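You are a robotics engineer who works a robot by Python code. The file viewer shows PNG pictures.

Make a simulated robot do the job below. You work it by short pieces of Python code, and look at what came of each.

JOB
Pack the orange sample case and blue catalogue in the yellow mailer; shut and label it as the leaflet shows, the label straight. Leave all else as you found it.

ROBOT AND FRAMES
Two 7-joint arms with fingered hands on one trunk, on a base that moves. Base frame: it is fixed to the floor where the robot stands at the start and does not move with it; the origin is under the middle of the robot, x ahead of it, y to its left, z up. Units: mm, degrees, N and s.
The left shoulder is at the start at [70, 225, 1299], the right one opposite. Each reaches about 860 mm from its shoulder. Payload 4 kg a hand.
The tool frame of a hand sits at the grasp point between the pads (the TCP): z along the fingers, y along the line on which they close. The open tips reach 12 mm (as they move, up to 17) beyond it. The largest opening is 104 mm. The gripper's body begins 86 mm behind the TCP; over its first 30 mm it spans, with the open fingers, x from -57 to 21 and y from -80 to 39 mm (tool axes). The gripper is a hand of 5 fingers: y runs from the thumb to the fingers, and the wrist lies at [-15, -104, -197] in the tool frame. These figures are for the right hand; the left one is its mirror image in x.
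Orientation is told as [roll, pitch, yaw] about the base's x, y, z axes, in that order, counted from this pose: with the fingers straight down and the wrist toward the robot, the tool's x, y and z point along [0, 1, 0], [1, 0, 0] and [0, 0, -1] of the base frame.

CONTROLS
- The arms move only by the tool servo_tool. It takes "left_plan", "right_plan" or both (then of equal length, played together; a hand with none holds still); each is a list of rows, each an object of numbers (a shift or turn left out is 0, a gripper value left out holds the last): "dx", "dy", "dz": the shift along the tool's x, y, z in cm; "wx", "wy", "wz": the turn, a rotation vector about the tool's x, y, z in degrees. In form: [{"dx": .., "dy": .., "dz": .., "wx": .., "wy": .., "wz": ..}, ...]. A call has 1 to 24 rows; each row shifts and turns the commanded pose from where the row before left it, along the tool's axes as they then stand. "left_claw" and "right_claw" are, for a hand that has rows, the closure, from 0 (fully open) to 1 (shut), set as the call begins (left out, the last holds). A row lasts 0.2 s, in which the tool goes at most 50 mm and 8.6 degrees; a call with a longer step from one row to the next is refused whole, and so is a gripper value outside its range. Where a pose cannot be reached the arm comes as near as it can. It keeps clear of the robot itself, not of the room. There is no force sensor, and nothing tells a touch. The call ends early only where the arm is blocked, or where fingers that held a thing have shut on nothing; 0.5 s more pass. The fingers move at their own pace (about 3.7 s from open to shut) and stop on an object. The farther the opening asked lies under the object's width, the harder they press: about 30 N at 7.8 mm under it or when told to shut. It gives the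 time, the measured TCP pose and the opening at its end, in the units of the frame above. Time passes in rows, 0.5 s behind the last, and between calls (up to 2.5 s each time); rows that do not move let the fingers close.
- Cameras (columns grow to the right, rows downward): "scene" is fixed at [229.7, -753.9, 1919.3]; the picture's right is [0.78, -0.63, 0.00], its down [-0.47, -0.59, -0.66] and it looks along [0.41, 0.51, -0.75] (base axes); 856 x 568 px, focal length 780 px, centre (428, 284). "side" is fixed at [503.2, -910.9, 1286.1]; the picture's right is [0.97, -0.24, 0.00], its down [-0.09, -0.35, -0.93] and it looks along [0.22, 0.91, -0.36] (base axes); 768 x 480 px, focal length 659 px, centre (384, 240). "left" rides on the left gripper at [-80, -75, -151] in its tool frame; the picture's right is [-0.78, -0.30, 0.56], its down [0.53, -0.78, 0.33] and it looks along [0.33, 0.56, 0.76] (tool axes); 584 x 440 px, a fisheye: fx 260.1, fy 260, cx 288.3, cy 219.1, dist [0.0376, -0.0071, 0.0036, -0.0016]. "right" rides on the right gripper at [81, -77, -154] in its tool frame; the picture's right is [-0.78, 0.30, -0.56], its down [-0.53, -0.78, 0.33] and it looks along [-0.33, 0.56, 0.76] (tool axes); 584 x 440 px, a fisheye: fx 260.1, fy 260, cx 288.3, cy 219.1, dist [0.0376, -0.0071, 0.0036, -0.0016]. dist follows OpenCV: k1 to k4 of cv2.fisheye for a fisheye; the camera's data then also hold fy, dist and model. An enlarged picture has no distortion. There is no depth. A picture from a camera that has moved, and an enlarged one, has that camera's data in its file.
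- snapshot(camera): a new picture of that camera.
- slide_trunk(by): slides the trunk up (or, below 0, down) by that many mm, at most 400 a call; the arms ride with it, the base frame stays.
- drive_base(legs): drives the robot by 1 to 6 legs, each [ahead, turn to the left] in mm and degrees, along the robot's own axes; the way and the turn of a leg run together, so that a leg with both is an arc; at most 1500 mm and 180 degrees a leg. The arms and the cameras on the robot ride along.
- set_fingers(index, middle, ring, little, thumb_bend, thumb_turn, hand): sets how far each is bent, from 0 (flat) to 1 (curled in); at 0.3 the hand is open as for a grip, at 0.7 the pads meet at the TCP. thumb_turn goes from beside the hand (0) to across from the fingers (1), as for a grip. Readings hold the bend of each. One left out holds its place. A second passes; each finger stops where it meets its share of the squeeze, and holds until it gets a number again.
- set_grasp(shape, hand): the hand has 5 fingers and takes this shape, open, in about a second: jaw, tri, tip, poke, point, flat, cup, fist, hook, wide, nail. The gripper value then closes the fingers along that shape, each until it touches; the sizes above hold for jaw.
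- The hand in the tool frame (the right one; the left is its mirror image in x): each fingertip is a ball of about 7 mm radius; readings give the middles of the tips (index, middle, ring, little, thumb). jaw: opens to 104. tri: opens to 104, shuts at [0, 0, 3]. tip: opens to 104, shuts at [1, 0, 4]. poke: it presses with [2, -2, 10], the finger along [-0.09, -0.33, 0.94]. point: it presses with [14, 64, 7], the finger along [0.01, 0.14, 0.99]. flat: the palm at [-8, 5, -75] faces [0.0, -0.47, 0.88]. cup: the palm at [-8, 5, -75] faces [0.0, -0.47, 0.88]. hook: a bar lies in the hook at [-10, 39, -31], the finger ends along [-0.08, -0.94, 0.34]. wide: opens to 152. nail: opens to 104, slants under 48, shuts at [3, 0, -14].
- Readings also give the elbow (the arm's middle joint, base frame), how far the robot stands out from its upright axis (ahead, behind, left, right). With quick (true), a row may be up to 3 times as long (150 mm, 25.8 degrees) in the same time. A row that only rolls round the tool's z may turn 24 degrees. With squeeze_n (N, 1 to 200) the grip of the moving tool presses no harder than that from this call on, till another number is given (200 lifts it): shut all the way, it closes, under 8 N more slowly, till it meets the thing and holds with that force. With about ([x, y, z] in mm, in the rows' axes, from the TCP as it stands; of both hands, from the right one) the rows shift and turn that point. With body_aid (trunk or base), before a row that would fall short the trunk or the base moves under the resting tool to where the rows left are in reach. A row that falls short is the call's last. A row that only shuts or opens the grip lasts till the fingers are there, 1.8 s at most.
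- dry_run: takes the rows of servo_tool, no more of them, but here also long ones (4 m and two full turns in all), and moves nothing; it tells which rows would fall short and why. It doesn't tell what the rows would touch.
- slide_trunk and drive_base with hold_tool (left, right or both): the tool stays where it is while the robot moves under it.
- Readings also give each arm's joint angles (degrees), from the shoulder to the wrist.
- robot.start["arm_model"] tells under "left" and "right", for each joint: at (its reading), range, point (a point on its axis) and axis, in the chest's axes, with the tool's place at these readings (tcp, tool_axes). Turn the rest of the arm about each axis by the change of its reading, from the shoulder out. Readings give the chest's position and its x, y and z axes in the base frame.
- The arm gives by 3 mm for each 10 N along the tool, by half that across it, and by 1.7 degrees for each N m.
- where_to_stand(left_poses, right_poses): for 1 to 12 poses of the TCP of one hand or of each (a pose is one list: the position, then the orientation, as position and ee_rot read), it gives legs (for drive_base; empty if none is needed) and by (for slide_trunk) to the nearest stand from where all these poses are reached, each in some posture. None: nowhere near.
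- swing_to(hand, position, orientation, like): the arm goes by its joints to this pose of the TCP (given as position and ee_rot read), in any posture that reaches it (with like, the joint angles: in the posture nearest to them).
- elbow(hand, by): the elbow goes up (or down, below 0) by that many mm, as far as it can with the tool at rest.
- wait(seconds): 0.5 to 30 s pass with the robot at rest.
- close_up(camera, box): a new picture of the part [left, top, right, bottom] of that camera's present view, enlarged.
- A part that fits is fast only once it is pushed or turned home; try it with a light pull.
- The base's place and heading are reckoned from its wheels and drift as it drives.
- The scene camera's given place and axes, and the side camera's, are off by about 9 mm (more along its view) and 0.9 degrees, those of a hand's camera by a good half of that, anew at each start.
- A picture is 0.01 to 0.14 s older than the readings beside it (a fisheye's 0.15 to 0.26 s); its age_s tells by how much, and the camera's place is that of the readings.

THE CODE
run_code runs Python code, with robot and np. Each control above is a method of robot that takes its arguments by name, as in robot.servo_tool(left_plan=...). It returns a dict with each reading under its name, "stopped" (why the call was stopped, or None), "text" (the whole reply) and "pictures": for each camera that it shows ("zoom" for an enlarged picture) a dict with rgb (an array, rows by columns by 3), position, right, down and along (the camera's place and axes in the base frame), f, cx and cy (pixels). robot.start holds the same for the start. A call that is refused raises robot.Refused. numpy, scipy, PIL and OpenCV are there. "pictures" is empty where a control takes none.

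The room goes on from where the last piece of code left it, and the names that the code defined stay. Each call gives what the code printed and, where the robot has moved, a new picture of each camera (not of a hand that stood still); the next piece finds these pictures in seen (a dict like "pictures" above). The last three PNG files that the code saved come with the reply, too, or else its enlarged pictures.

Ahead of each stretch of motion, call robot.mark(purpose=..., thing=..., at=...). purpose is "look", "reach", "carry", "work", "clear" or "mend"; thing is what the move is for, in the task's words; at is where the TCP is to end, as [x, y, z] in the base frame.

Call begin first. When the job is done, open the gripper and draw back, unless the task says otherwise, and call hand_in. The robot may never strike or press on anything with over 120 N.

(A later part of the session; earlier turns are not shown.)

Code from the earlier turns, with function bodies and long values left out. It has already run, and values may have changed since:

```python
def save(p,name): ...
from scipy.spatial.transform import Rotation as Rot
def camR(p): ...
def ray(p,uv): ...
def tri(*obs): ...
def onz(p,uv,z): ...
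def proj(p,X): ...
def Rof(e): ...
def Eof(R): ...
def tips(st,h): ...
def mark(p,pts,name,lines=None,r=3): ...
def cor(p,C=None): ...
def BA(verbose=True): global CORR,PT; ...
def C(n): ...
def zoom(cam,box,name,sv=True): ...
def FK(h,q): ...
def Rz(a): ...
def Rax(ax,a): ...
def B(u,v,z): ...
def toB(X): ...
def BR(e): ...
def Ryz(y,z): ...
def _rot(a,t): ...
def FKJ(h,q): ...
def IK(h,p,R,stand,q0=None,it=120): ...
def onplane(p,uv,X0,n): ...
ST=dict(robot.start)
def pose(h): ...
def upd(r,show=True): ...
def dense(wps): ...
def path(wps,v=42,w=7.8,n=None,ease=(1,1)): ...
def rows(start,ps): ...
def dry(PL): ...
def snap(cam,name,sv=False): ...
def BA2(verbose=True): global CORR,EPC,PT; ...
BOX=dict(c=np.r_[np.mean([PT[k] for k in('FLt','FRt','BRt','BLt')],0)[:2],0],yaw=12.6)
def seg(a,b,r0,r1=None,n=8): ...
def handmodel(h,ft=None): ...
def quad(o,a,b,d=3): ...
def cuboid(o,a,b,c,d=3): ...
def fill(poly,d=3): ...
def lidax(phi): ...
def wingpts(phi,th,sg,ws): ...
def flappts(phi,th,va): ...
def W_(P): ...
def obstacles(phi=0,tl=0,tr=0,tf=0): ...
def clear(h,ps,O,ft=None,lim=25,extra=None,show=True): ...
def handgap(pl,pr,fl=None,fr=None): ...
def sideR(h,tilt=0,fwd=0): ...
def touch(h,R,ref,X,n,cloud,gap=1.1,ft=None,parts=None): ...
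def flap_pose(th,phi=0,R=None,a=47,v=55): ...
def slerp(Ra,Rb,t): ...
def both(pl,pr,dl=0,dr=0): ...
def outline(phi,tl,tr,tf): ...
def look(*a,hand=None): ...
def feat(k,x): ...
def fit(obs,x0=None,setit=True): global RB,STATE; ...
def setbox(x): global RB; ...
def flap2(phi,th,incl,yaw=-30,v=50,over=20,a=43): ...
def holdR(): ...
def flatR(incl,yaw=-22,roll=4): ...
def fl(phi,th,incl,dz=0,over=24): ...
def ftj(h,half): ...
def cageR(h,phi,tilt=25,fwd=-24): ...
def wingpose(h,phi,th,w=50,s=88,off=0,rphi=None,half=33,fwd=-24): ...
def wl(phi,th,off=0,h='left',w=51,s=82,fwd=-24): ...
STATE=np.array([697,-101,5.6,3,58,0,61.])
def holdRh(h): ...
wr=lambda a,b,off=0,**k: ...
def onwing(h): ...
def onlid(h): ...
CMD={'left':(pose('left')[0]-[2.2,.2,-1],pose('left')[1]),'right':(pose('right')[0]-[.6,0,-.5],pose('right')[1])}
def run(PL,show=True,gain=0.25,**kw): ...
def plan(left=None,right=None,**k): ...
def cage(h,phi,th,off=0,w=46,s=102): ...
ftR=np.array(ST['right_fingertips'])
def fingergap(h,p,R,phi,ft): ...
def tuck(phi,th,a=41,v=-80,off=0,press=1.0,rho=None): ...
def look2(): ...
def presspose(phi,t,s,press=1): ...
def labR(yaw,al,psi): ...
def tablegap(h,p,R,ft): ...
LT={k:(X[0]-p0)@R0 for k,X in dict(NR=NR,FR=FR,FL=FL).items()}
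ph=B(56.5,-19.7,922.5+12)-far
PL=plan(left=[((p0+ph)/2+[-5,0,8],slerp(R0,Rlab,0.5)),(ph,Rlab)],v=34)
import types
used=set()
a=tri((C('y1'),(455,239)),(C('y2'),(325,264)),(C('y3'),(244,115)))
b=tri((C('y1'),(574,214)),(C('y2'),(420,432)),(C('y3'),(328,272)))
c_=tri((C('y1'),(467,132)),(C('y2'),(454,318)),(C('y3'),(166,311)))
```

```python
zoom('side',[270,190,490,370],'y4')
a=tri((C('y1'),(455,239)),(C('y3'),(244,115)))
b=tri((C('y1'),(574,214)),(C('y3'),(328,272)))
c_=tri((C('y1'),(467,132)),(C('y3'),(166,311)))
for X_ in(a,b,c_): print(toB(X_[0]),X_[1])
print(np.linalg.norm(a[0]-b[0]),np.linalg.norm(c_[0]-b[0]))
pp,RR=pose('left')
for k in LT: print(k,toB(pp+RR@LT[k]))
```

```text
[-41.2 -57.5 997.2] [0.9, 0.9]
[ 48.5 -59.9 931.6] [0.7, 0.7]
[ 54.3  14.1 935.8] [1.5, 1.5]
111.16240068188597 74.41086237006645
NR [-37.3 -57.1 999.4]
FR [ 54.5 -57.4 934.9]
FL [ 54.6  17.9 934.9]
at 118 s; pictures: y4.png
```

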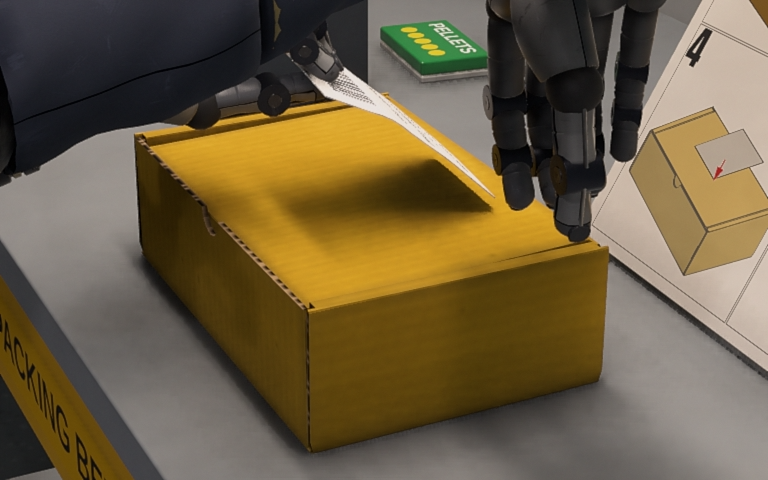

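```python
zoom('side',[330,195,440,280],'y5');zoom('scene',[365,270,465,336],'y6');zoom('left',[250,215,400,335],'y7')
```

```text
at 118 s; pictures: y5.png, y6.png, y7.png
```

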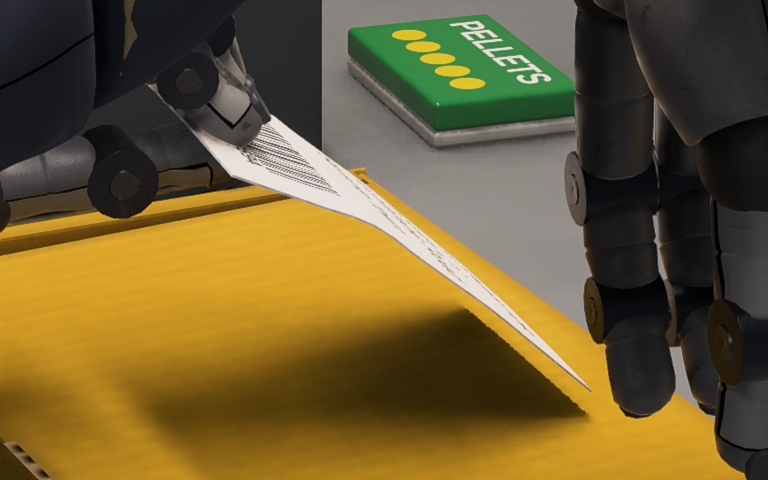

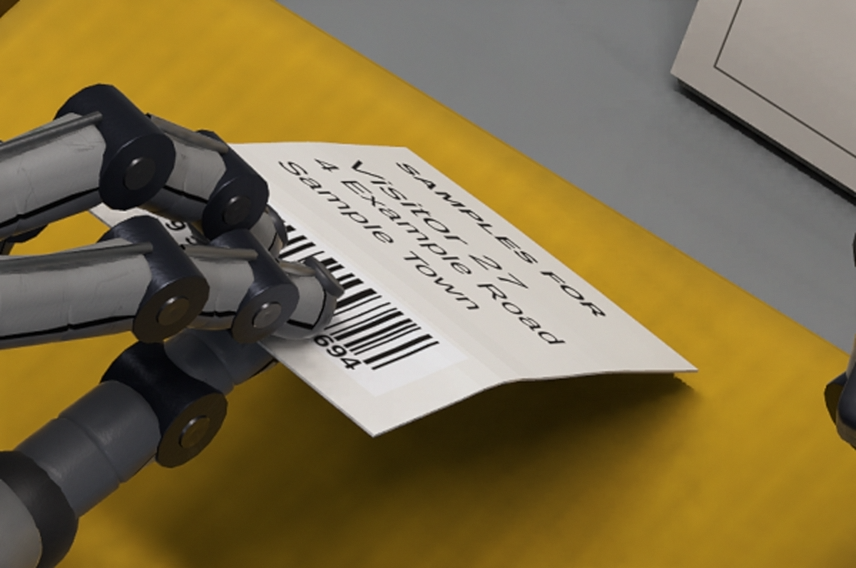

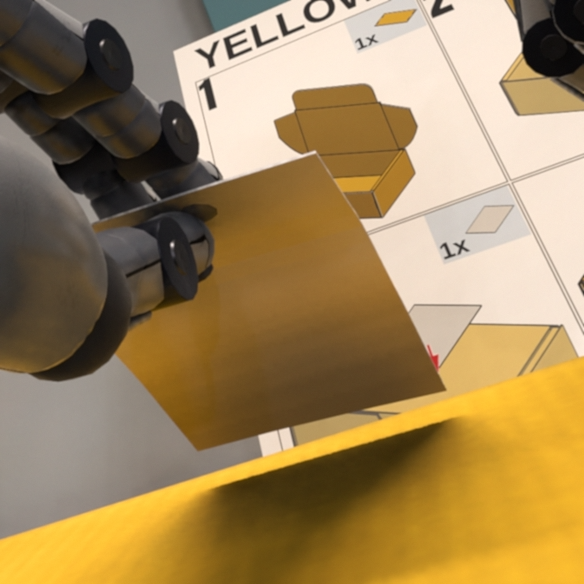

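```python
obsL={'NR':{'y6':(373,436),'y5':(231,177),'y7':(316,152),'y2':(325,264)},'FR':{'y6':(698,371),'y5':(592,391),'y7':(446,390),'y2':(420,432)},'FL':{'y6':(405,147),'y7':(197,451),'y2':(454,318)}}
import itertools
for k,ob in obsL.items():
    for pr in itertools.combinations(ob,2):
        X_=tri(*[(C(n_),ob[n_]) for n_ in pr]);print(k,pr,toB(X_[0]),X_[1])
print('shadow',toB(onz(C('y5'),(465,308),921.5)),toB(onz(C('y5'),(589,416),921.5)))
fit([('FRt','y1',507,444),('FRb','y1',507,527),('BLt','y1',350,33),('FLt','y1',149,204),('FRt','y4',309,309),('FRb','y4',310,452),('BRt','y4',608,247),('BRb','y4',601,379),('FLt','y4',135,133),('BLt','y4',388,93)],setit=False)
```

```text
NR ('y6', 'y5') [-40.5 -56.  996.2] [0.0, 0.0]
NR ('y6', 'y7') [-41.3 -57.4 997.4] [0.7, 0.7]
NR ('y6', 'y2') [ -41.6  -57.1 1003.4] [3.2, 3.2]
NR ('y5', 'y7') [-41.5 -58.1 997. ] [0.0, 0.0]
NR ('y5', 'y2') [-35.3 -42.6 991.2] [0.8, 0.8]
NR ('y7', 'y2') [-38.4 -55.2 999.8] [3.7, 3.7]
FR ('y6', 'y5') [ 49.9 -59.  929.5] [0.1, 0.1]
FR ('y6', 'y7') [ 48.3 -60.5 931.4] [0.5, 0.5]
FR ('y6', 'y2') [ 32.2 -72.9 961.8] [3.0, 3.0]
FR ('y5', 'y7') [ 48.9 -61.  930.8] [0.3, 0.3]
FR ('y5', 'y2') [ 58.3 -45.7 922.9] [0.4, 0.4]
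FR ('y7', 'y2') [ 50.8 -57.4 933.2] [4.2, 4.2]
FL ('y6', 'y7') [ 54.3  14.7 935.4] [1.1, 1.1]
FL ('y6', 'y2') [ 47.3   8.3 950.6] [2.6, 2.6]
FL ('y7', 'y2') [ 57.6  17.7 937.1] [4.1, 4.1]
shadow [ 56.8  17.3 921.5] [ 51.4 -55.5 921.5]
state [686.6 -96.2  12.3  90.   90.   90.   90. ] res [1.9 0.3 0.5 1.5 0.9 0.2 0.4 1.  0.5 0.7]
at 118 s; pictures: none, as the robot has not moved
```

```python
BOX['c']=np.array([686.5,-96.4,0]);BOX['yaw']=12.4;RB=Rz(12.4);STATE[:3]=[686.5,-96.4,12.4]
cor3={k:tri(*[(C(n_),ob[n_]) for n_ in ('y6','y7')])[0] for k,ob in obsL.items()}
ev=cor3['FL']-cor3['FR'];ev/=np.linalg.norm(ev);ax_=np.cross(ev,RB[:,1]);dR=Rot.from_rotvec(ax_*0.95).as_matrix()
pp,RR=pose('left');fc=(cor3['FL']+cor3['FR'])/2+RB@[0.7,0.7,-0.9]
Rl2=dR@RR;off=dR@(pp-fc);ob_=off@RB;print(ob_,[(dR@(cor3[k]-fc))@RB for k in cor3])
rad=np.hypot(ob_[0],ob_[2]);print(rad)
F0=np.array([56.5,-19.7,921.7])
def arcp(h_,r_): return B(F0[0]-np.sqrt(r_**2-h_**2),F0[1]+ob_[1],F0[2]+h_)
wp=[(B(*(F0+ob_+[0,0,4])),Rl2),(B(*(F0+ob_)),Rl2),(arcp(50,rad+.7),Rl2),(arcp(38,rad+1.2),Rl2),(arcp(27,rad+1.2),Rl2)]
for w_ in wp: print(toB(w_[0]))
PL=plan(left=wp,v=9,w=3);dry(PL)
ftLab=np.array(ST['left_fingertips']);O=obstacles(90,90,90,90)
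clear('left',PL['left'],O,ft=ftLab,lim=60);print(tablegap('left',*PL['left'][-1],ftLab))
```

```text
[-81.4   0.2  63.6] [array([-90.5, -38.8,  66.7]), array([ -0.8, -38.4,   0.8]), array([-0.5, 37. ,  1. ])]
103.31475561669181
[-24.9 -19.5 989.3]
[-24.9 -19.5 985.3]
[-34.7 -19.5 971.7]
[-40.9 -19.5 959.7]
[-44.5 -19.5 948.7]
8 rows; left hand would fall short: row 7 (row 7: the arm would meet the robot's body; short by 8.0 mm and 0.0 degrees; the last pose is in reach with the trunk moved by -50.0 mm; with body_aid the robot looks for a place from which the rows are in reach)
left fingertips at the last pose, as now bent (base frame): [[654.0, -132.0, 953.0], [653.0, -115.0, 952.0], [582.0, -104.0, 960.0], [576.0, -93.0, 957.0], [648.0, -126.0, 943.0]]
left {'walls': (14.0, 'thumb', 7), 'lid': (13.5, 'thumb', 7), 'flap': (14.5, 'thumb', 7)}
53.18671509724162
at 118 s; pictures: scene, side
```

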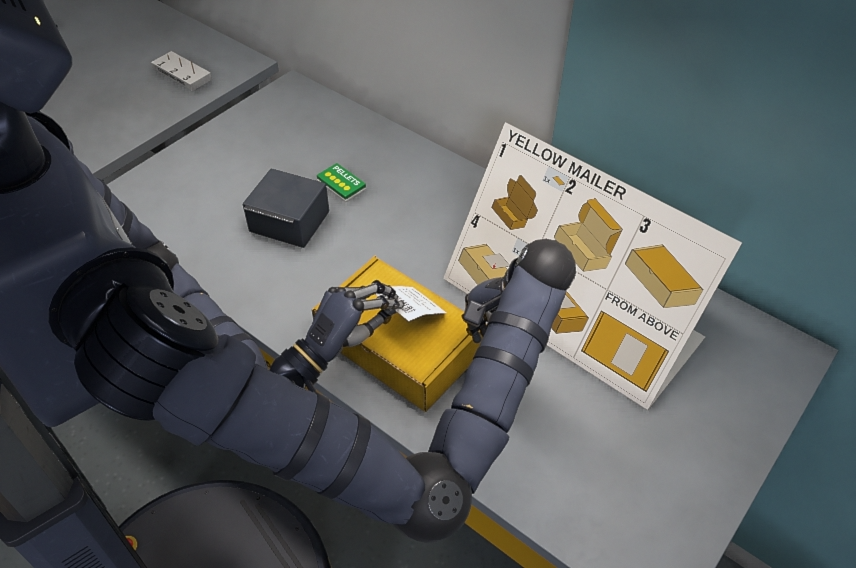

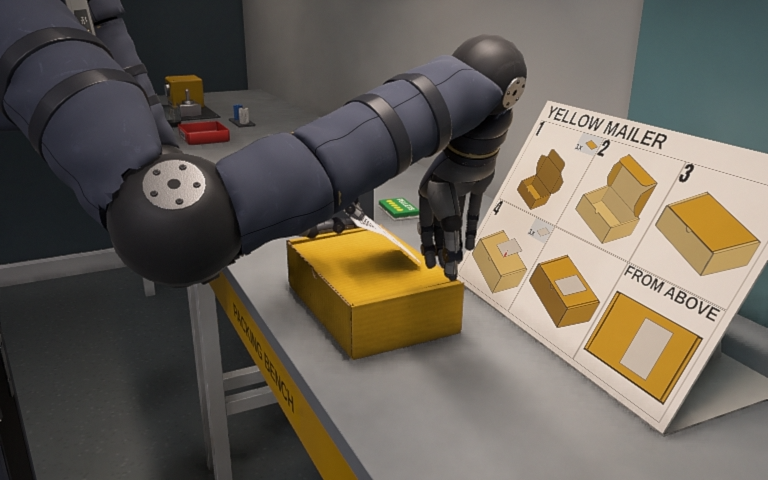

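```python
def pit(a_): return Rax(RB[:,1],a_)@Rl2
for a_ in (6,10,14):
    wp=[(B(*(F0+ob_+[0,0,4])),Rl2),(B(*(F0+ob_)),Rl2),(arcp(50,rad+.5),pit(a_*.35)),(arcp(38,rad+.5),pit(a_*.7)),(arcp(28,rad-.5),pit(a_))]
    PL=plan(left=wp,v=9,w=3)
    ex=path([wp[-1],(B(-70,-10,952),pit(a_)),(B(-100,40,975),pit(a_)),(B(-120,200,1050),pit(a_))],v=30)
    print(a_);dry({'left':PL['left']+ex});clear('left',PL['left'],O,ft=ftLab,lim=60)
```

```text
6
19 rows; every row is in reach
left fingertips at the last pose, as now bent (base frame): [[533.0, 66.0, 1053.0], [532.0, 83.0, 1052.0], [463.0, 94.0, 1067.0], [456.0, 105.0, 1065.0], [526.0, 72.0, 1044.0]]
left {'walls': (18.4, 'thumb', 7), 'lid': (14.5, 'thumb', 7), 'flap': (18.7, 'thumb', 7)}
10
19 rows; every row is in reach
left fingertips at the last pose, as now bent (base frame): [[533.0, 66.0, 1053.0], [532.0, 83.0, 1051.0], [464.0, 95.0, 1071.0], [457.0, 106.0, 1069.0], [526.0, 72.0, 1044.0]]
left {'walls': (20.4, 'thumb', 7), 'lid': (14.6, 'thumb', 7), 'flap': (20.4, 'thumb', 7)}
14
20 rows; every row is in reach
left fingertips at the last pose, as now bent (base frame): [[534.0, 66.0, 1053.0], [532.0, 83.0, 1051.0], [466.0, 95.0, 1075.0], [459.0, 106.0, 1074.0], [526.0, 72.0, 1044.0]]
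left {'walls': (22.2, 'thumb', 8), 'lid': (14.7, 'thumb', 8), 'flap': (21.9, 'thumb', 8)}
at 118 s; pictures: scene, side
```

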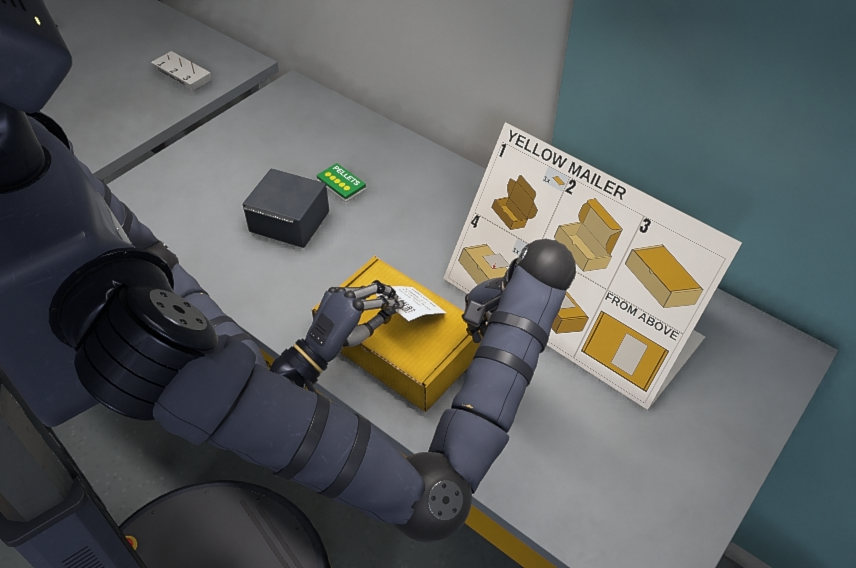

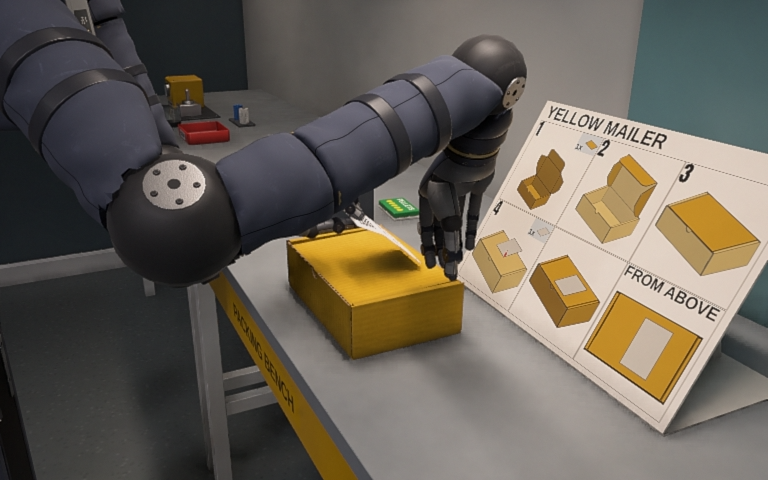

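```python
a_=8
wp=[(B(*(F0+ob_+[0,0,4])),Rl2),(B(*(F0+ob_)),Rl2),(arcp(50,rad+.5),pit(a_*.35)),(arcp(38,rad+.7),pit(a_*.7)),(arcp(28,rad-.4),pit(a_))]
wp=[(w_[0]+RB@[1,0,-0.4],w_[1]) for w_ in wp]
PL=plan(left=wp,v=9,w=3)
robot.mark(purpose='carry',thing='label',at=[float(x) for x in wp[-1][0]])
run(PL)
zoom('scene',[340,275,470,365],'z1');zoom('side',[300,205,450,315],'z2');zoom('right',[170,20,360,240],'z3')
```

```text
t 120.9 stopped None
  left [650.4, -125.1, 949.2] B [-41.4 -20.3 949.2] [-25.8, -61.3, 30.4] open 0.0 q [28.1, -7.6, -100.1, 76.3, -68.6, -107.2, 109.7] el [448.5, 161.5, 1010.7]
  right [734.4, -265.8, 983.4] B [  10.4 -175.7  983.4] [0.1, 11.8, 87.4] open 46.2 q [39.8, 42.6, -31.8, 92.5, 76.7, -94.3, -57.7] el [466.5, -443.4, 1118.5]
  err left [ 0.3 -0.7 -0.1]
at 121 s; pictures: scene, left, side, z1.png, z2.png, z3.png
```

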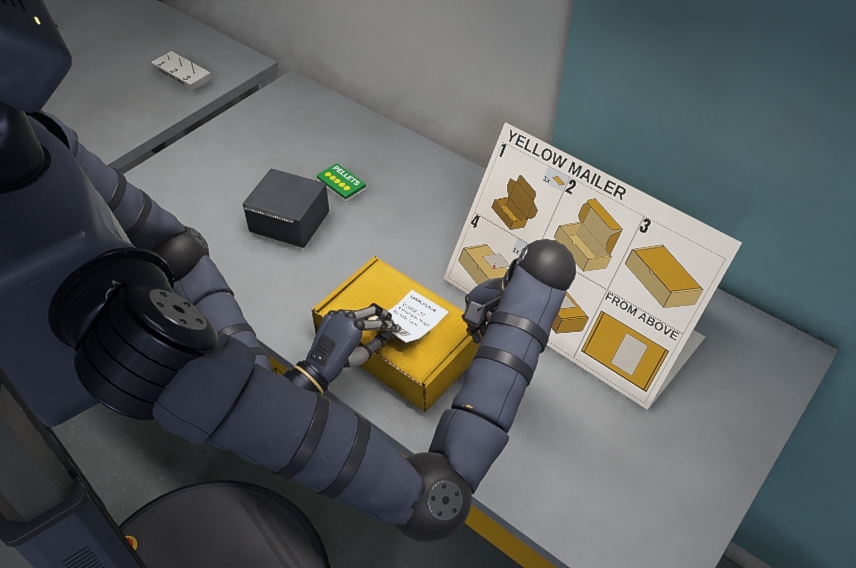

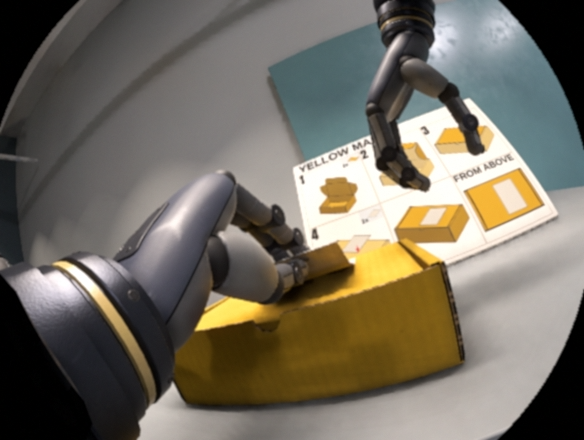

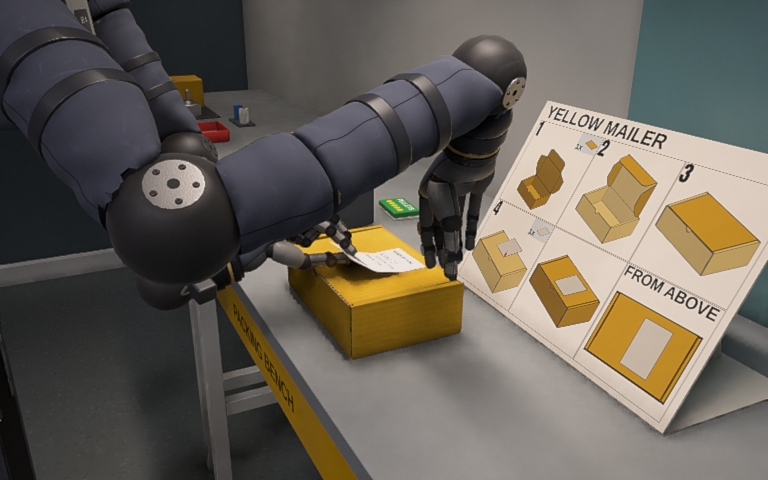

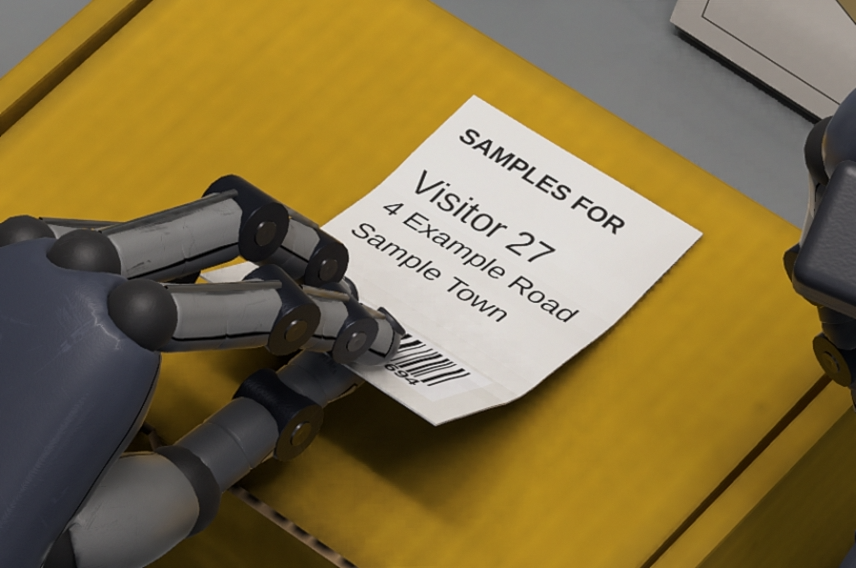

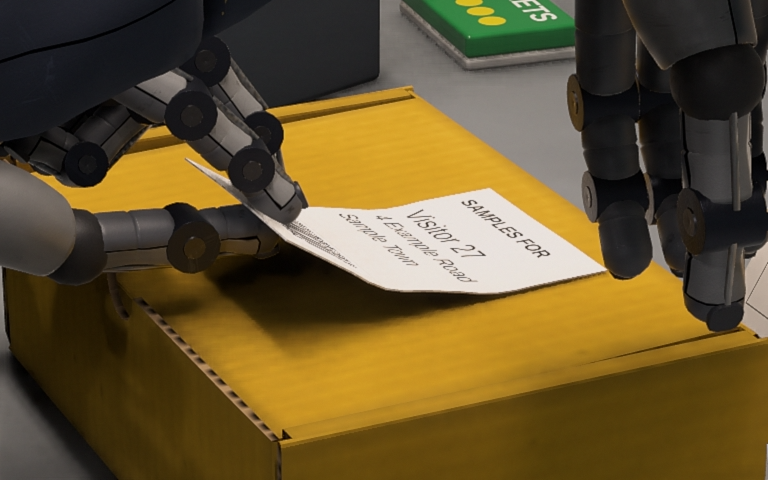

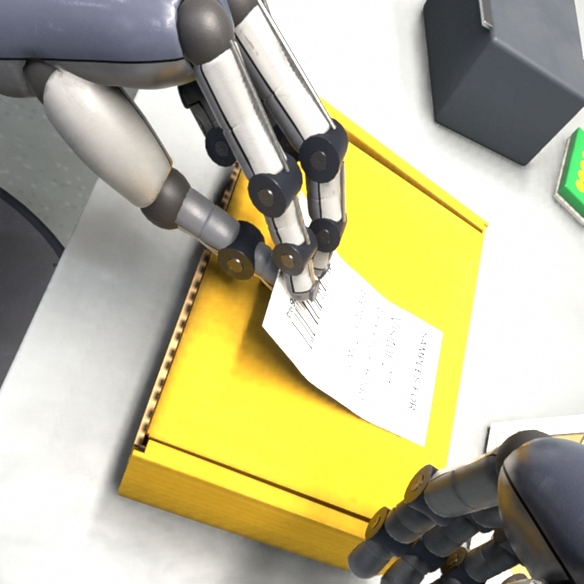

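```python
res={}
for k,(u1,u2) in dict(FL=((474,95),(491,188)),FR=((703,233),(607,271)),NR=((436,426),(285,241)),NL=((200,274),(185,158))).items():
    X_=tri((C('z1'),u1),(C('z2'),u2));res[k]=toB(X_[0]);print(k,res[k],X_[1],toB(onz(C('z1'),u1,921.7)))
e=res['FL']-res['FR'];print('far edge skew',np.degrees(np.arctan2(-e[0],e[1])))
e=res['FL']+res['FR']-res['NL']-res['NR'];print('axis skew',np.degrees(np.arctan2(e[1],e[0])))
print('back edge',[toB(onz(C('z1'),uv,921.7)) for uv in((433,1),(798,232))])
print('right cam',[toB(onz(C('z3'),uv,921.7)) for uv in((443,333),(424,446),(486,232),(451,455),(148,437),(365,519))])
```

```text
FL [ 57.2  18.6 923. ] [0.2, 0.2] [ 57.8  19.4 921.7]
FR [ 58.  -56.8 923.1] [0.0, 0.0] [ 59.  -56.2 921.7]
NR [-49.5 -58.3 953.4] [0.1, 0.1] [-31.6 -42.6 921.7]
NL [-49.7  17.7 952.1] [0.0, 0.0] [-32.6  35.1 921.7]
far edge skew 0.6352972266564717
axis skew 0.6634461460247602
back edge [array([ 76.3,  49.1, 921.7]), array([ 74.6, -74.9, 921.7])]
right cam [array([ 62.2,  24.1, 921.7]), array([ 63.4, -52.4, 921.7]), array([ 80.9, 117.1, 921.7]), array([ 82.5, -50.1, 921.7]), array([ -72.2, -107. ,  921.7]), array([  36.6, -106.3,  921.7])]
at 121 s; pictures: none, as the robot has not moved
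```

```python
Rpr=CMD['right'][1]
tb=(np.array(ST['right_fingertips'])@pose('right')[1].T)@RB;print(tb)
tm_=tb[:2].mean(0)
def prs(u_,h_,v_=-19.5): return (B(u_-tm_[0],v_-tm_[1],922.5+7-tm_[2]+h_),Rpr)
PL=plan(right=[prs(33,34,-75),prs(43,14,-22),prs(43.4,5)],v=32)
PL['right']+=[prs(43.4,1.5),prs(43.4,-1),prs(43.4,-2.5)]
dry(PL);print([toB(x[0]) for x in PL['right']])
print(handgap([pose('left')],PL['right'],ftLab,ftR));clear('right',PL['right'],O,ft=ftR,lim=60)
```

```text
[[  2.1  29.2 -10. ]
 [ 18.2  25.1 -10.7]
 [ 34.3  22.8  -7.4]
 [ 50.4  22.6   5.5]
 [ -7.7 -29.6   3.5]]
9 rows; every row is in reach
right fingertips at the last pose, as now bent (base frame): [[724.0, -106.0, 927.0], [741.0, -106.0, 927.0], [757.0, -105.0, 930.0], [773.0, -101.0, 942.0], [728.0, -165.0, 941.0]]
[array([  13. , -159.9,  983.7]), array([  17.5, -132.5,  980. ]), array([  22.6, -103.6,  974.1]), array([ 28. , -74.9, 967.5]), array([ 32.4, -51.4, 956.6]), array([ 33.2, -46.6, 944.8]), array([ 33.2, -46.6, 941.3]), array([ 33.2, -46.6, 938.8]), array([ 33.2, -46.6, 937.3])]
(55.0, 'middle', 'index', 4)
right {'walls': (4.9, 'ring', 8), 'lid': (-1.7, 'middle', 8), 'wingR': (27.2, 'thumb', 8)}
at 121 s; pictures: scene, side
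```

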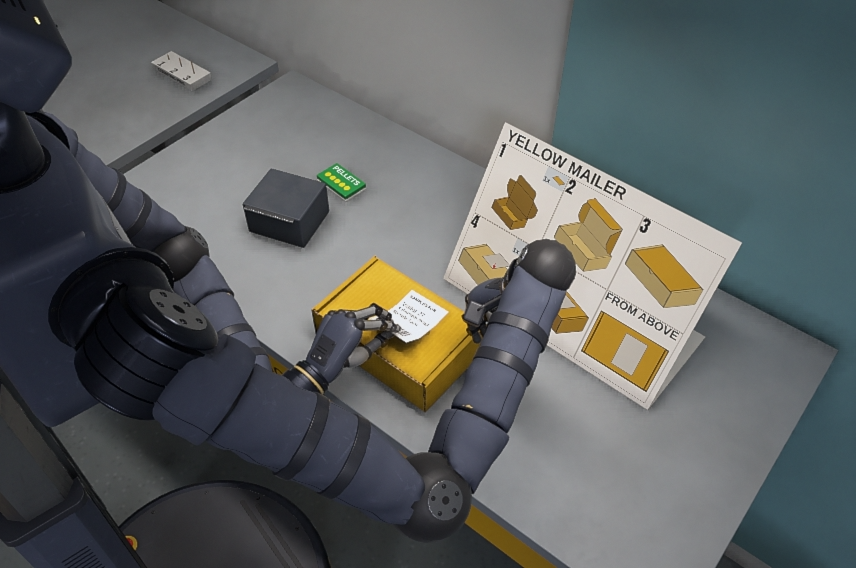

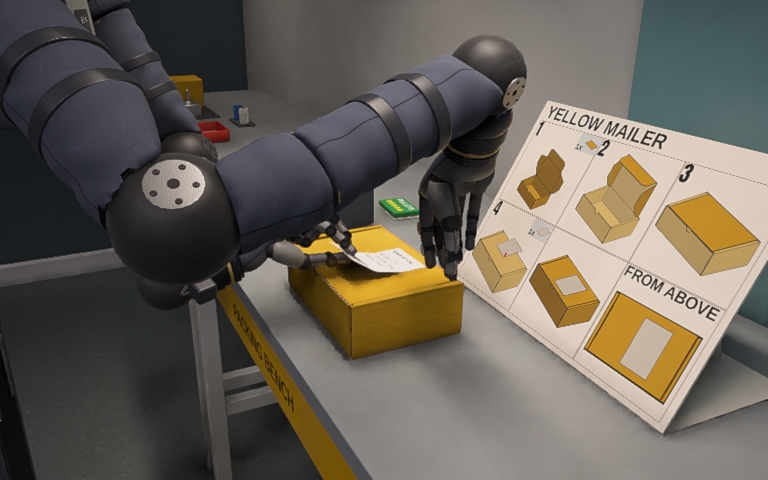

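```python
robot.mark(purpose='work',thing='label',at=[float(x) for x in PL['right'][-1][0]])
run(PL)
print(toB(tips(ST,'right')),ST['right_bend'])
zoom('scene',[340,275,470,365],'z1');zoom('side',[300,205,450,315],'z2');zoom('left',[260,170,420,310],'z3')
```

```text
t 123.2 stopped None
  left [650.0, -124.8, 949.6] B [-41.7 -19.9 949.6] [-25.8, -61.3, 30.5] open 0.0 q [28.1, -7.6, -100.1, 76.3, -68.6, -107.2, 109.7] el [448.7, 159.4, 1010.5]
  right [729.1, -131.6, 940.8] B [ 34.  -43.5 940.8] [0.0, 11.3, 87.5] open 45.7 q [39.7, 28.7, -41.1, 93.3, 65.7, -88.6, -46.4] el [495.6, -374.8, 1082.3]
  err right [0.1 3.2 3.5]
[[ 34.9 -16.5 932.9]
 [ 51.7 -18.8 932.3]
 [ 68.3 -20.6 933.7]
 [ 84.4 -20.9 946.7]
 [ 26.4 -73.2 944.1]] [0.54, 0.53, 0.52, 0.52, 0.52, 1.0]
at 123 s; pictures: scene, right, side, z1.png, z2.png, z3.png
```

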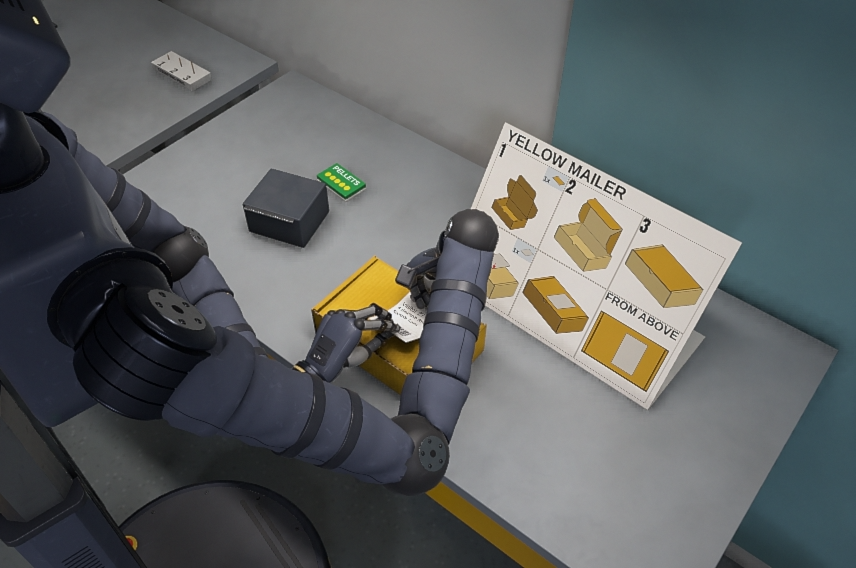

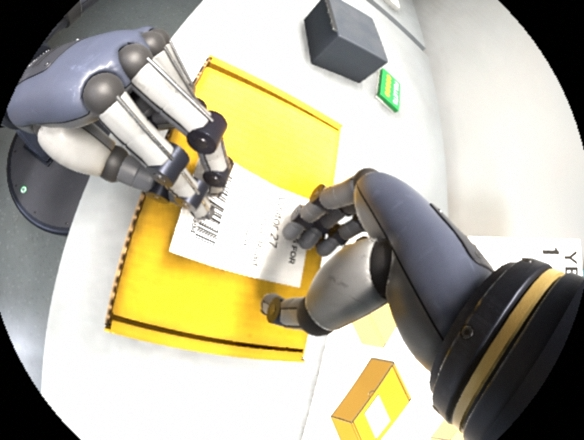

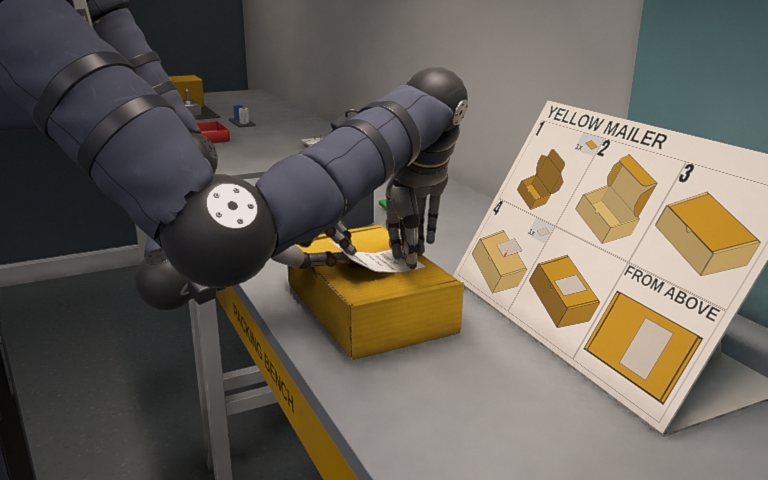

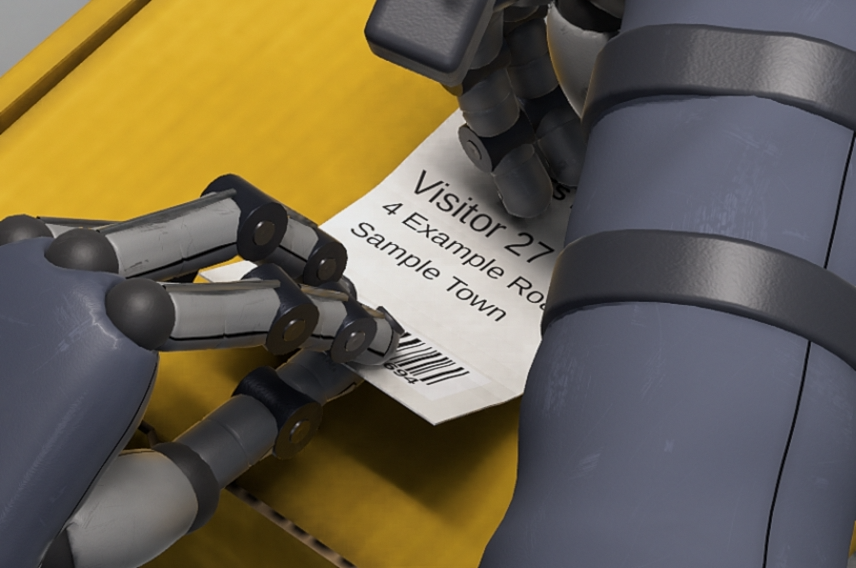

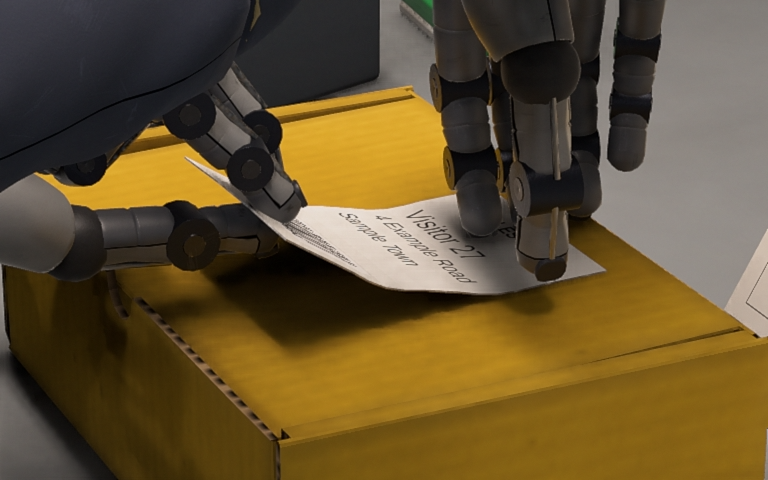

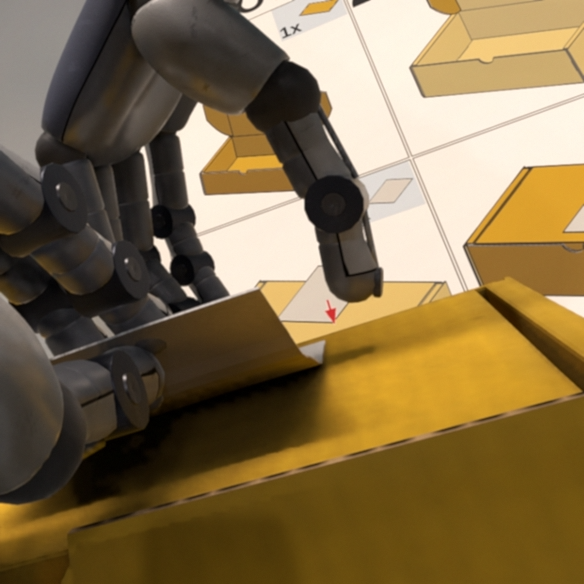

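```python
Rl3=CMD['left'][1]
endL=(B(-130,250,1060),Rz(-12)@Rl3)
wps=[(B(-60,-18,955),Rl3),(B(-82,-4,962),Rl3),(B(-112,80,1000),Rz(-4)@Rl3),endL]
PL=plan(left=wps,v=36,ease=(2,1));dry(PL);print([toB(x[0]) for x in PL['left']])
def ftt(h_): 
    f=ftLab.copy();f[0,1]=f[1,1]=h_;f[4,1]=-h_;return f
for i,x in enumerate(PL['left']): clear('left',[x],O,ft=ftt(min(45,14+14*(0.2*(i+1)+0.25))),lim=40)
print(handgap(PL['left'],[pose('right')],ftt(25),ftR))
```

```text
11 rows; every row is in reach
left fingertips at the last pose, as now bent (base frame): [[510.0, 112.0, 1064.0], [513.0, 129.0, 1062.0], [448.0, 154.0, 1080.0], [444.0, 166.0, 1078.0], [505.0, 118.0, 1053.0]]
[array([-55. , -19. , 953.5]), array([-75. , -10.2, 959.3]), array([-93.3,  12.4, 970.2]), array([-103.9,   42.8,  984.1]), array([-110.8,   74.4,  997.7]), array([-117.4,  106.4, 1010.5]), array([-123. ,  138.9, 1022.9]), array([-127.2,  171.7, 1034.7]), array([-129.7,  204.9, 1045.9]), array([-130.3,  235. , 1055.5]), array([-130.,  250., 1060.])]
left {'walls': (9.0, 'thumb', 0), 'lid': (6.0, 'thumb', 0), 'flap': (8.7, 'thumb', 0)}
left {'walls': (10.5, 'thumb', 0), 'lid': (12.2, 'thumb', 0), 'flap': (12.2, 'thumb', 0)}
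left {'walls': (29.5, 'thumb', 0), 'lid': (31.7, 'thumb', 0), 'flap': (31.7, 'thumb', 0)}
left {}
left {}
left {}
left {}
left {}
left {}
left {}
left {}
(61.6, 'index', 'thenar', 0)
at 123 s; pictures: scene, side
```

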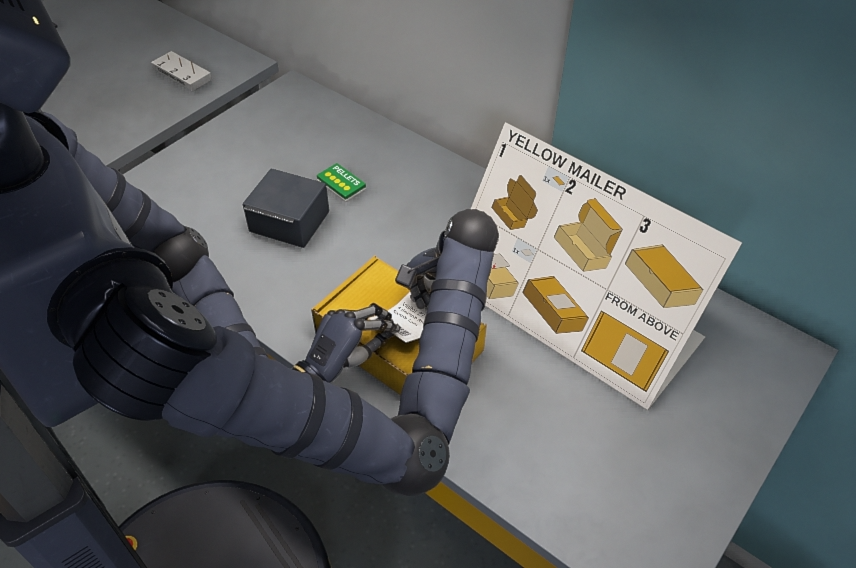

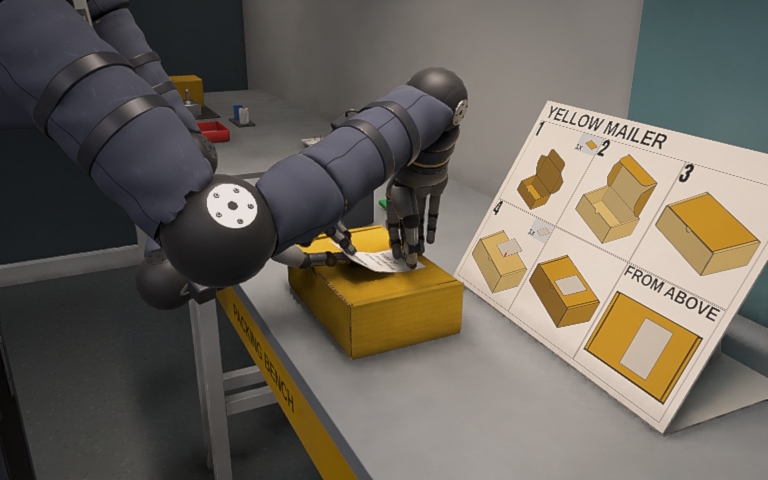

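```python
robot.mark(purpose='clear',thing='label',at=[float(x) for x in endL[0]])
run({'left':[CMD['left']]},left_claw=0.86)
print(toB(tips(ST,'left')))
zoom('side',[290,205,440,315],'z2')
```

```text
t 124.7 stopped None
  left [649.3, -124.8, 949.7] B [-42.4 -19.7 949.7] [-25.8, -61.3, 30.5] open 18.8 q [28.1, -7.5, -100.1, 76.3, -68.6, -107.2, 109.7] el [447.5, 159.4, 1010.7]
  right [729.3, -132.0, 941.2] B [ 34.2 -44.  941.2] [-0.1, 11.3, 87.6] open 45.6 q [39.7, 28.8, -41.1, 93.3, 65.7, -88.5, -46.5] el [495.6, -374.8, 1082.3]
  err left [-0.9 -0.2  0.4]
[[-33.2 -27.2 962.3]
 [-31.6  -9.7 958.8]
 [-94.4  13.2 964.4]
 [-98.9  25.5 962.1]
 [-48.5 -22.8 931. ]]
at 125 s; pictures: scene, left, side, z2.png
```

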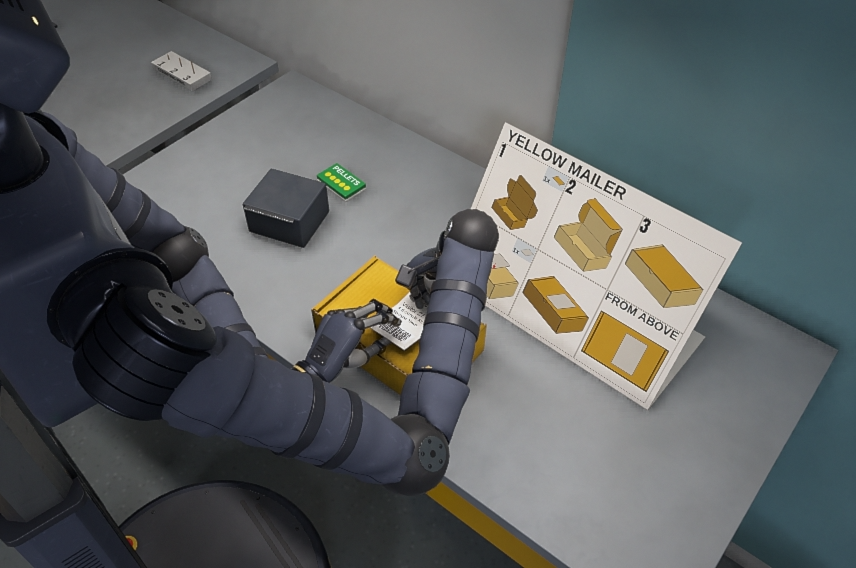

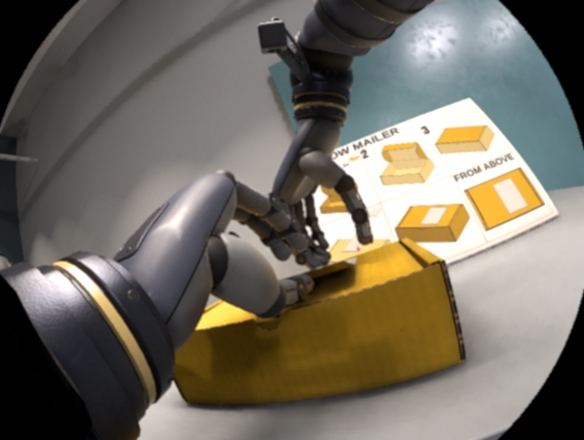

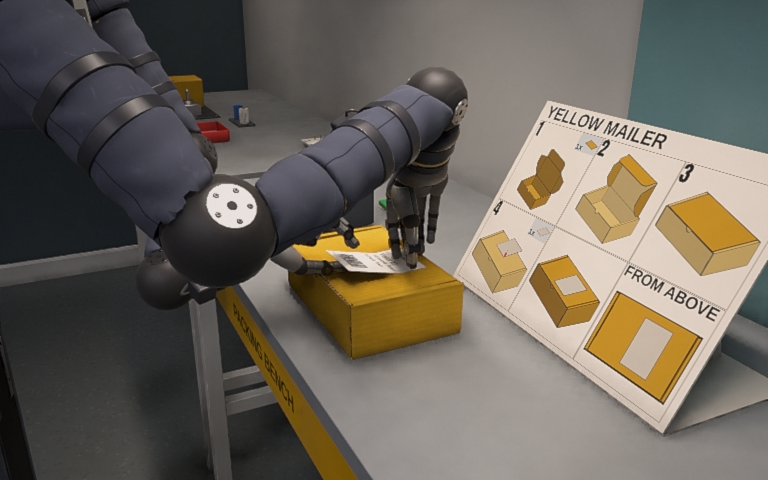

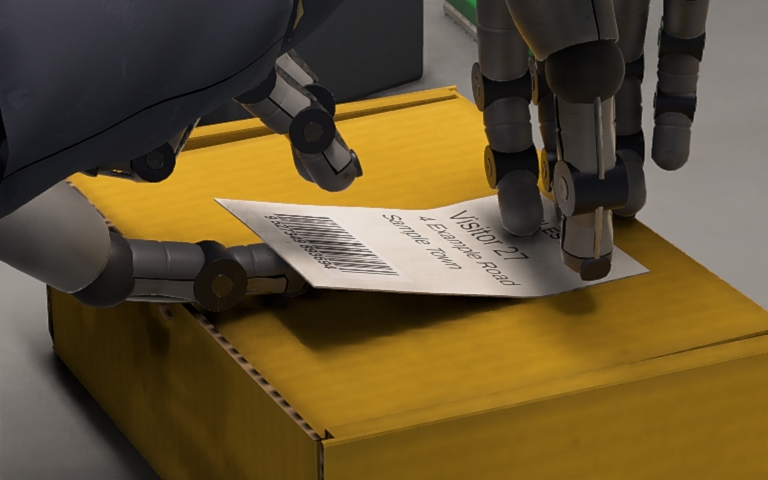

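```python
wps=[(B(-51,-19,954),Rl3),(B(-72,-13,960),Rl3),(B(-102,25,977),Rl3)]
PL=plan(left=wps,v=22,ease=(2,1))
robot.mark(purpose='clear',thing='label',at=[float(x) for x in wps[-1][0]])
run(PL)
zoom('scene',[340,275,470,365],'z1');zoom('side',[290,205,440,315],'z2');zoom('right',[90,50,360,370],'z3')
```

```text
t 127.0 stopped None
  left [581.8, -93.8, 976.9] B [-101.7   25.   976.9] [-25.8, -61.4, 30.6] open 15.6 q [21.6, -1.8, -101.5, 91.4, -79.3, -111.8, 99.4] el [416.9, 191.4, 993.4]
  right [727.0, -132.4, 941.4] B [ 31.8 -43.9 941.4] [0.0, 11.1, 87.8] open 46.5 q [39.7, 28.7, -41.1, 93.4, 66.1, -88.7, -46.5] el [497.6, -375.6, 1080.6]
  err left [ 0.3  0.1 -0.1]
at 127 s; pictures: scene, left, side, z1.png, z2.png, z3.png
```

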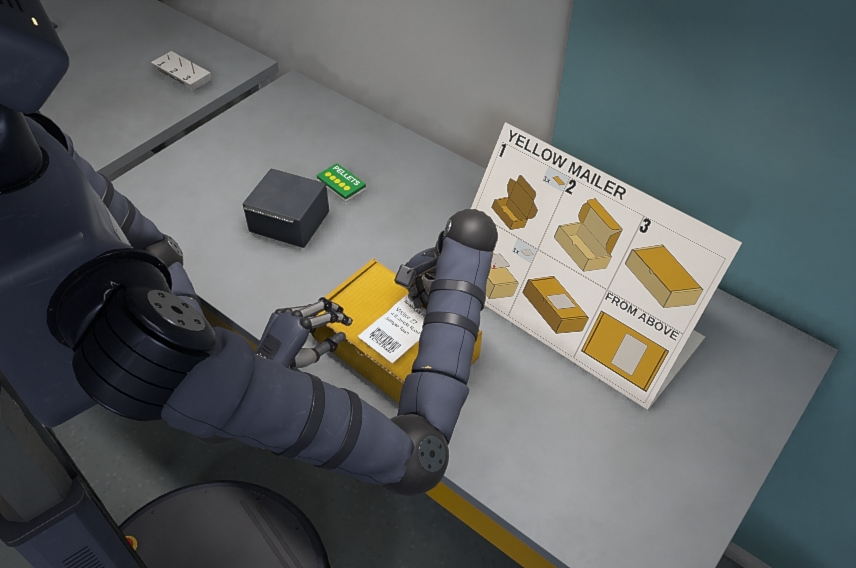

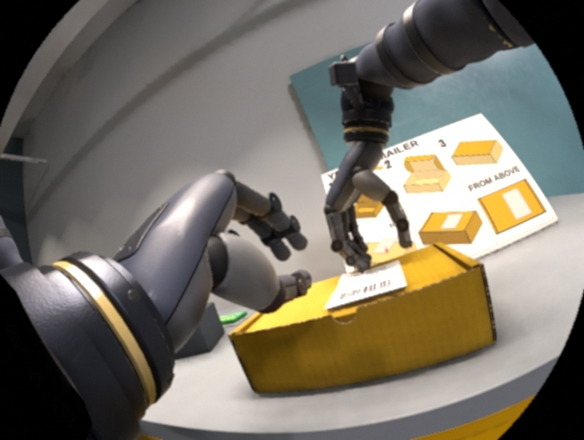

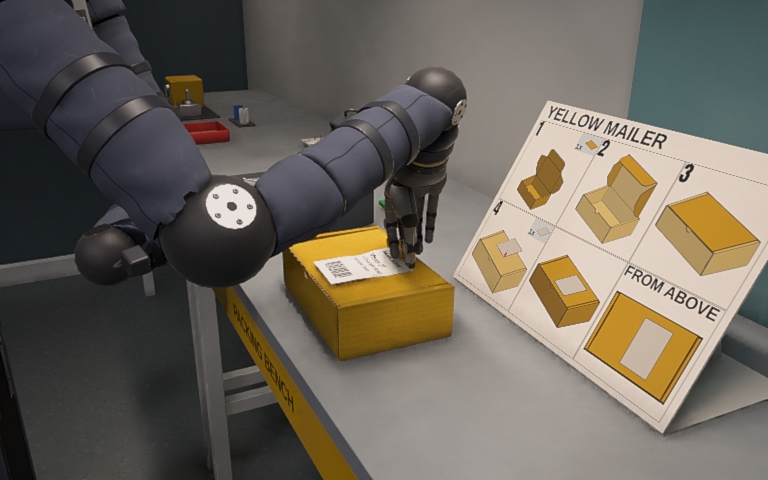

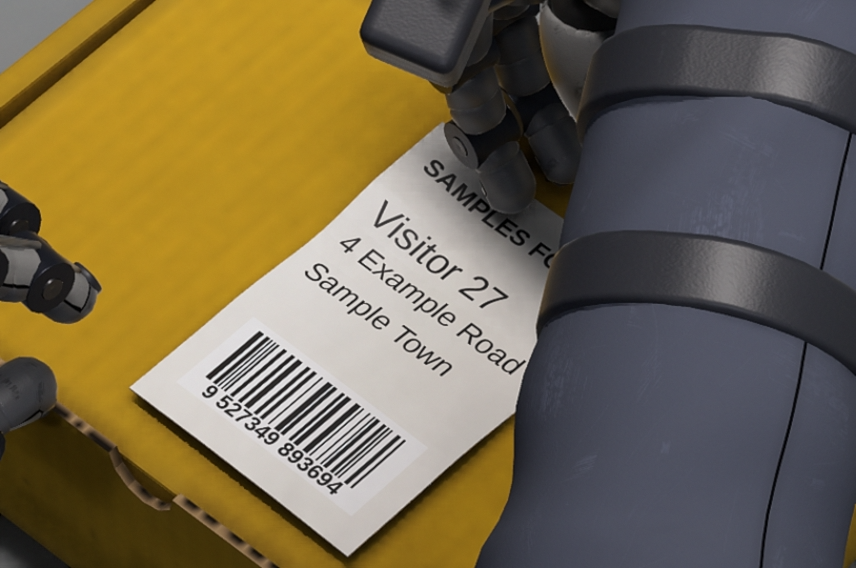

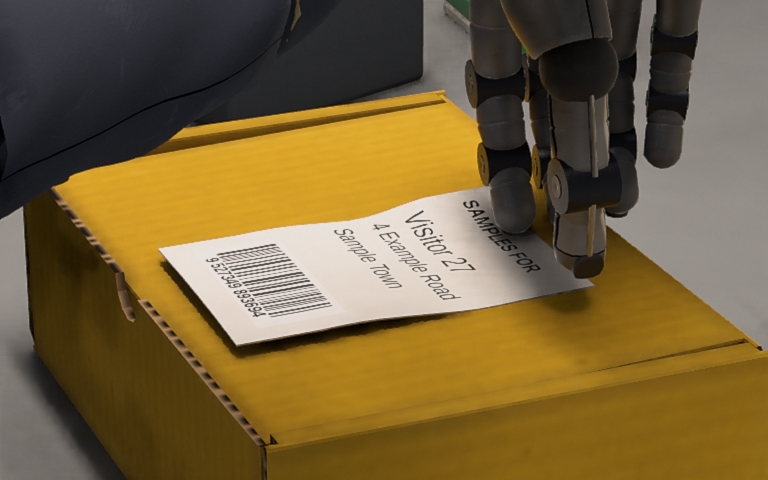

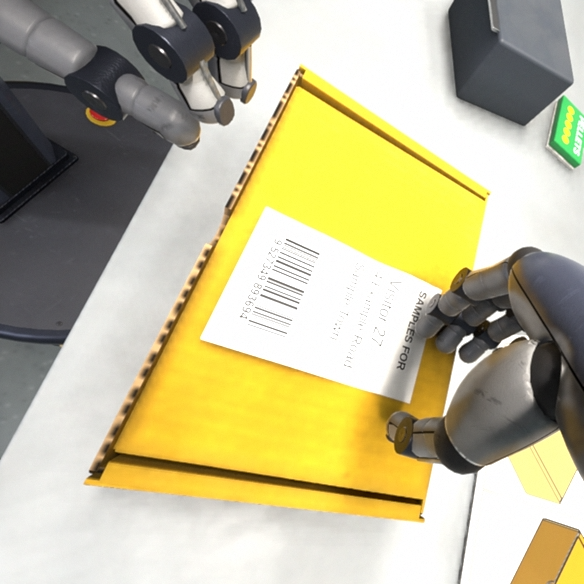

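```python
zoom('side',[270,190,490,370],'y4');zoom('scene',[300,245,500,425],'y1');zoom('left',[215,225,510,410],'y3')
print(toB(tips(ST,'right')),ST['right_bend'])
```

```text
[[ 33.2 -13.7 932.1]
 [ 49.8 -18.6 931.4]
 [ 66.  -20.7 934.4]
 [ 82.  -21.  947.4]
 [ 24.3 -73.6 944.6]] [0.52, 0.52, 0.52, 0.52, 0.52, 1.0]
at 127 s; pictures: y4.png, y1.png, y3.png
```

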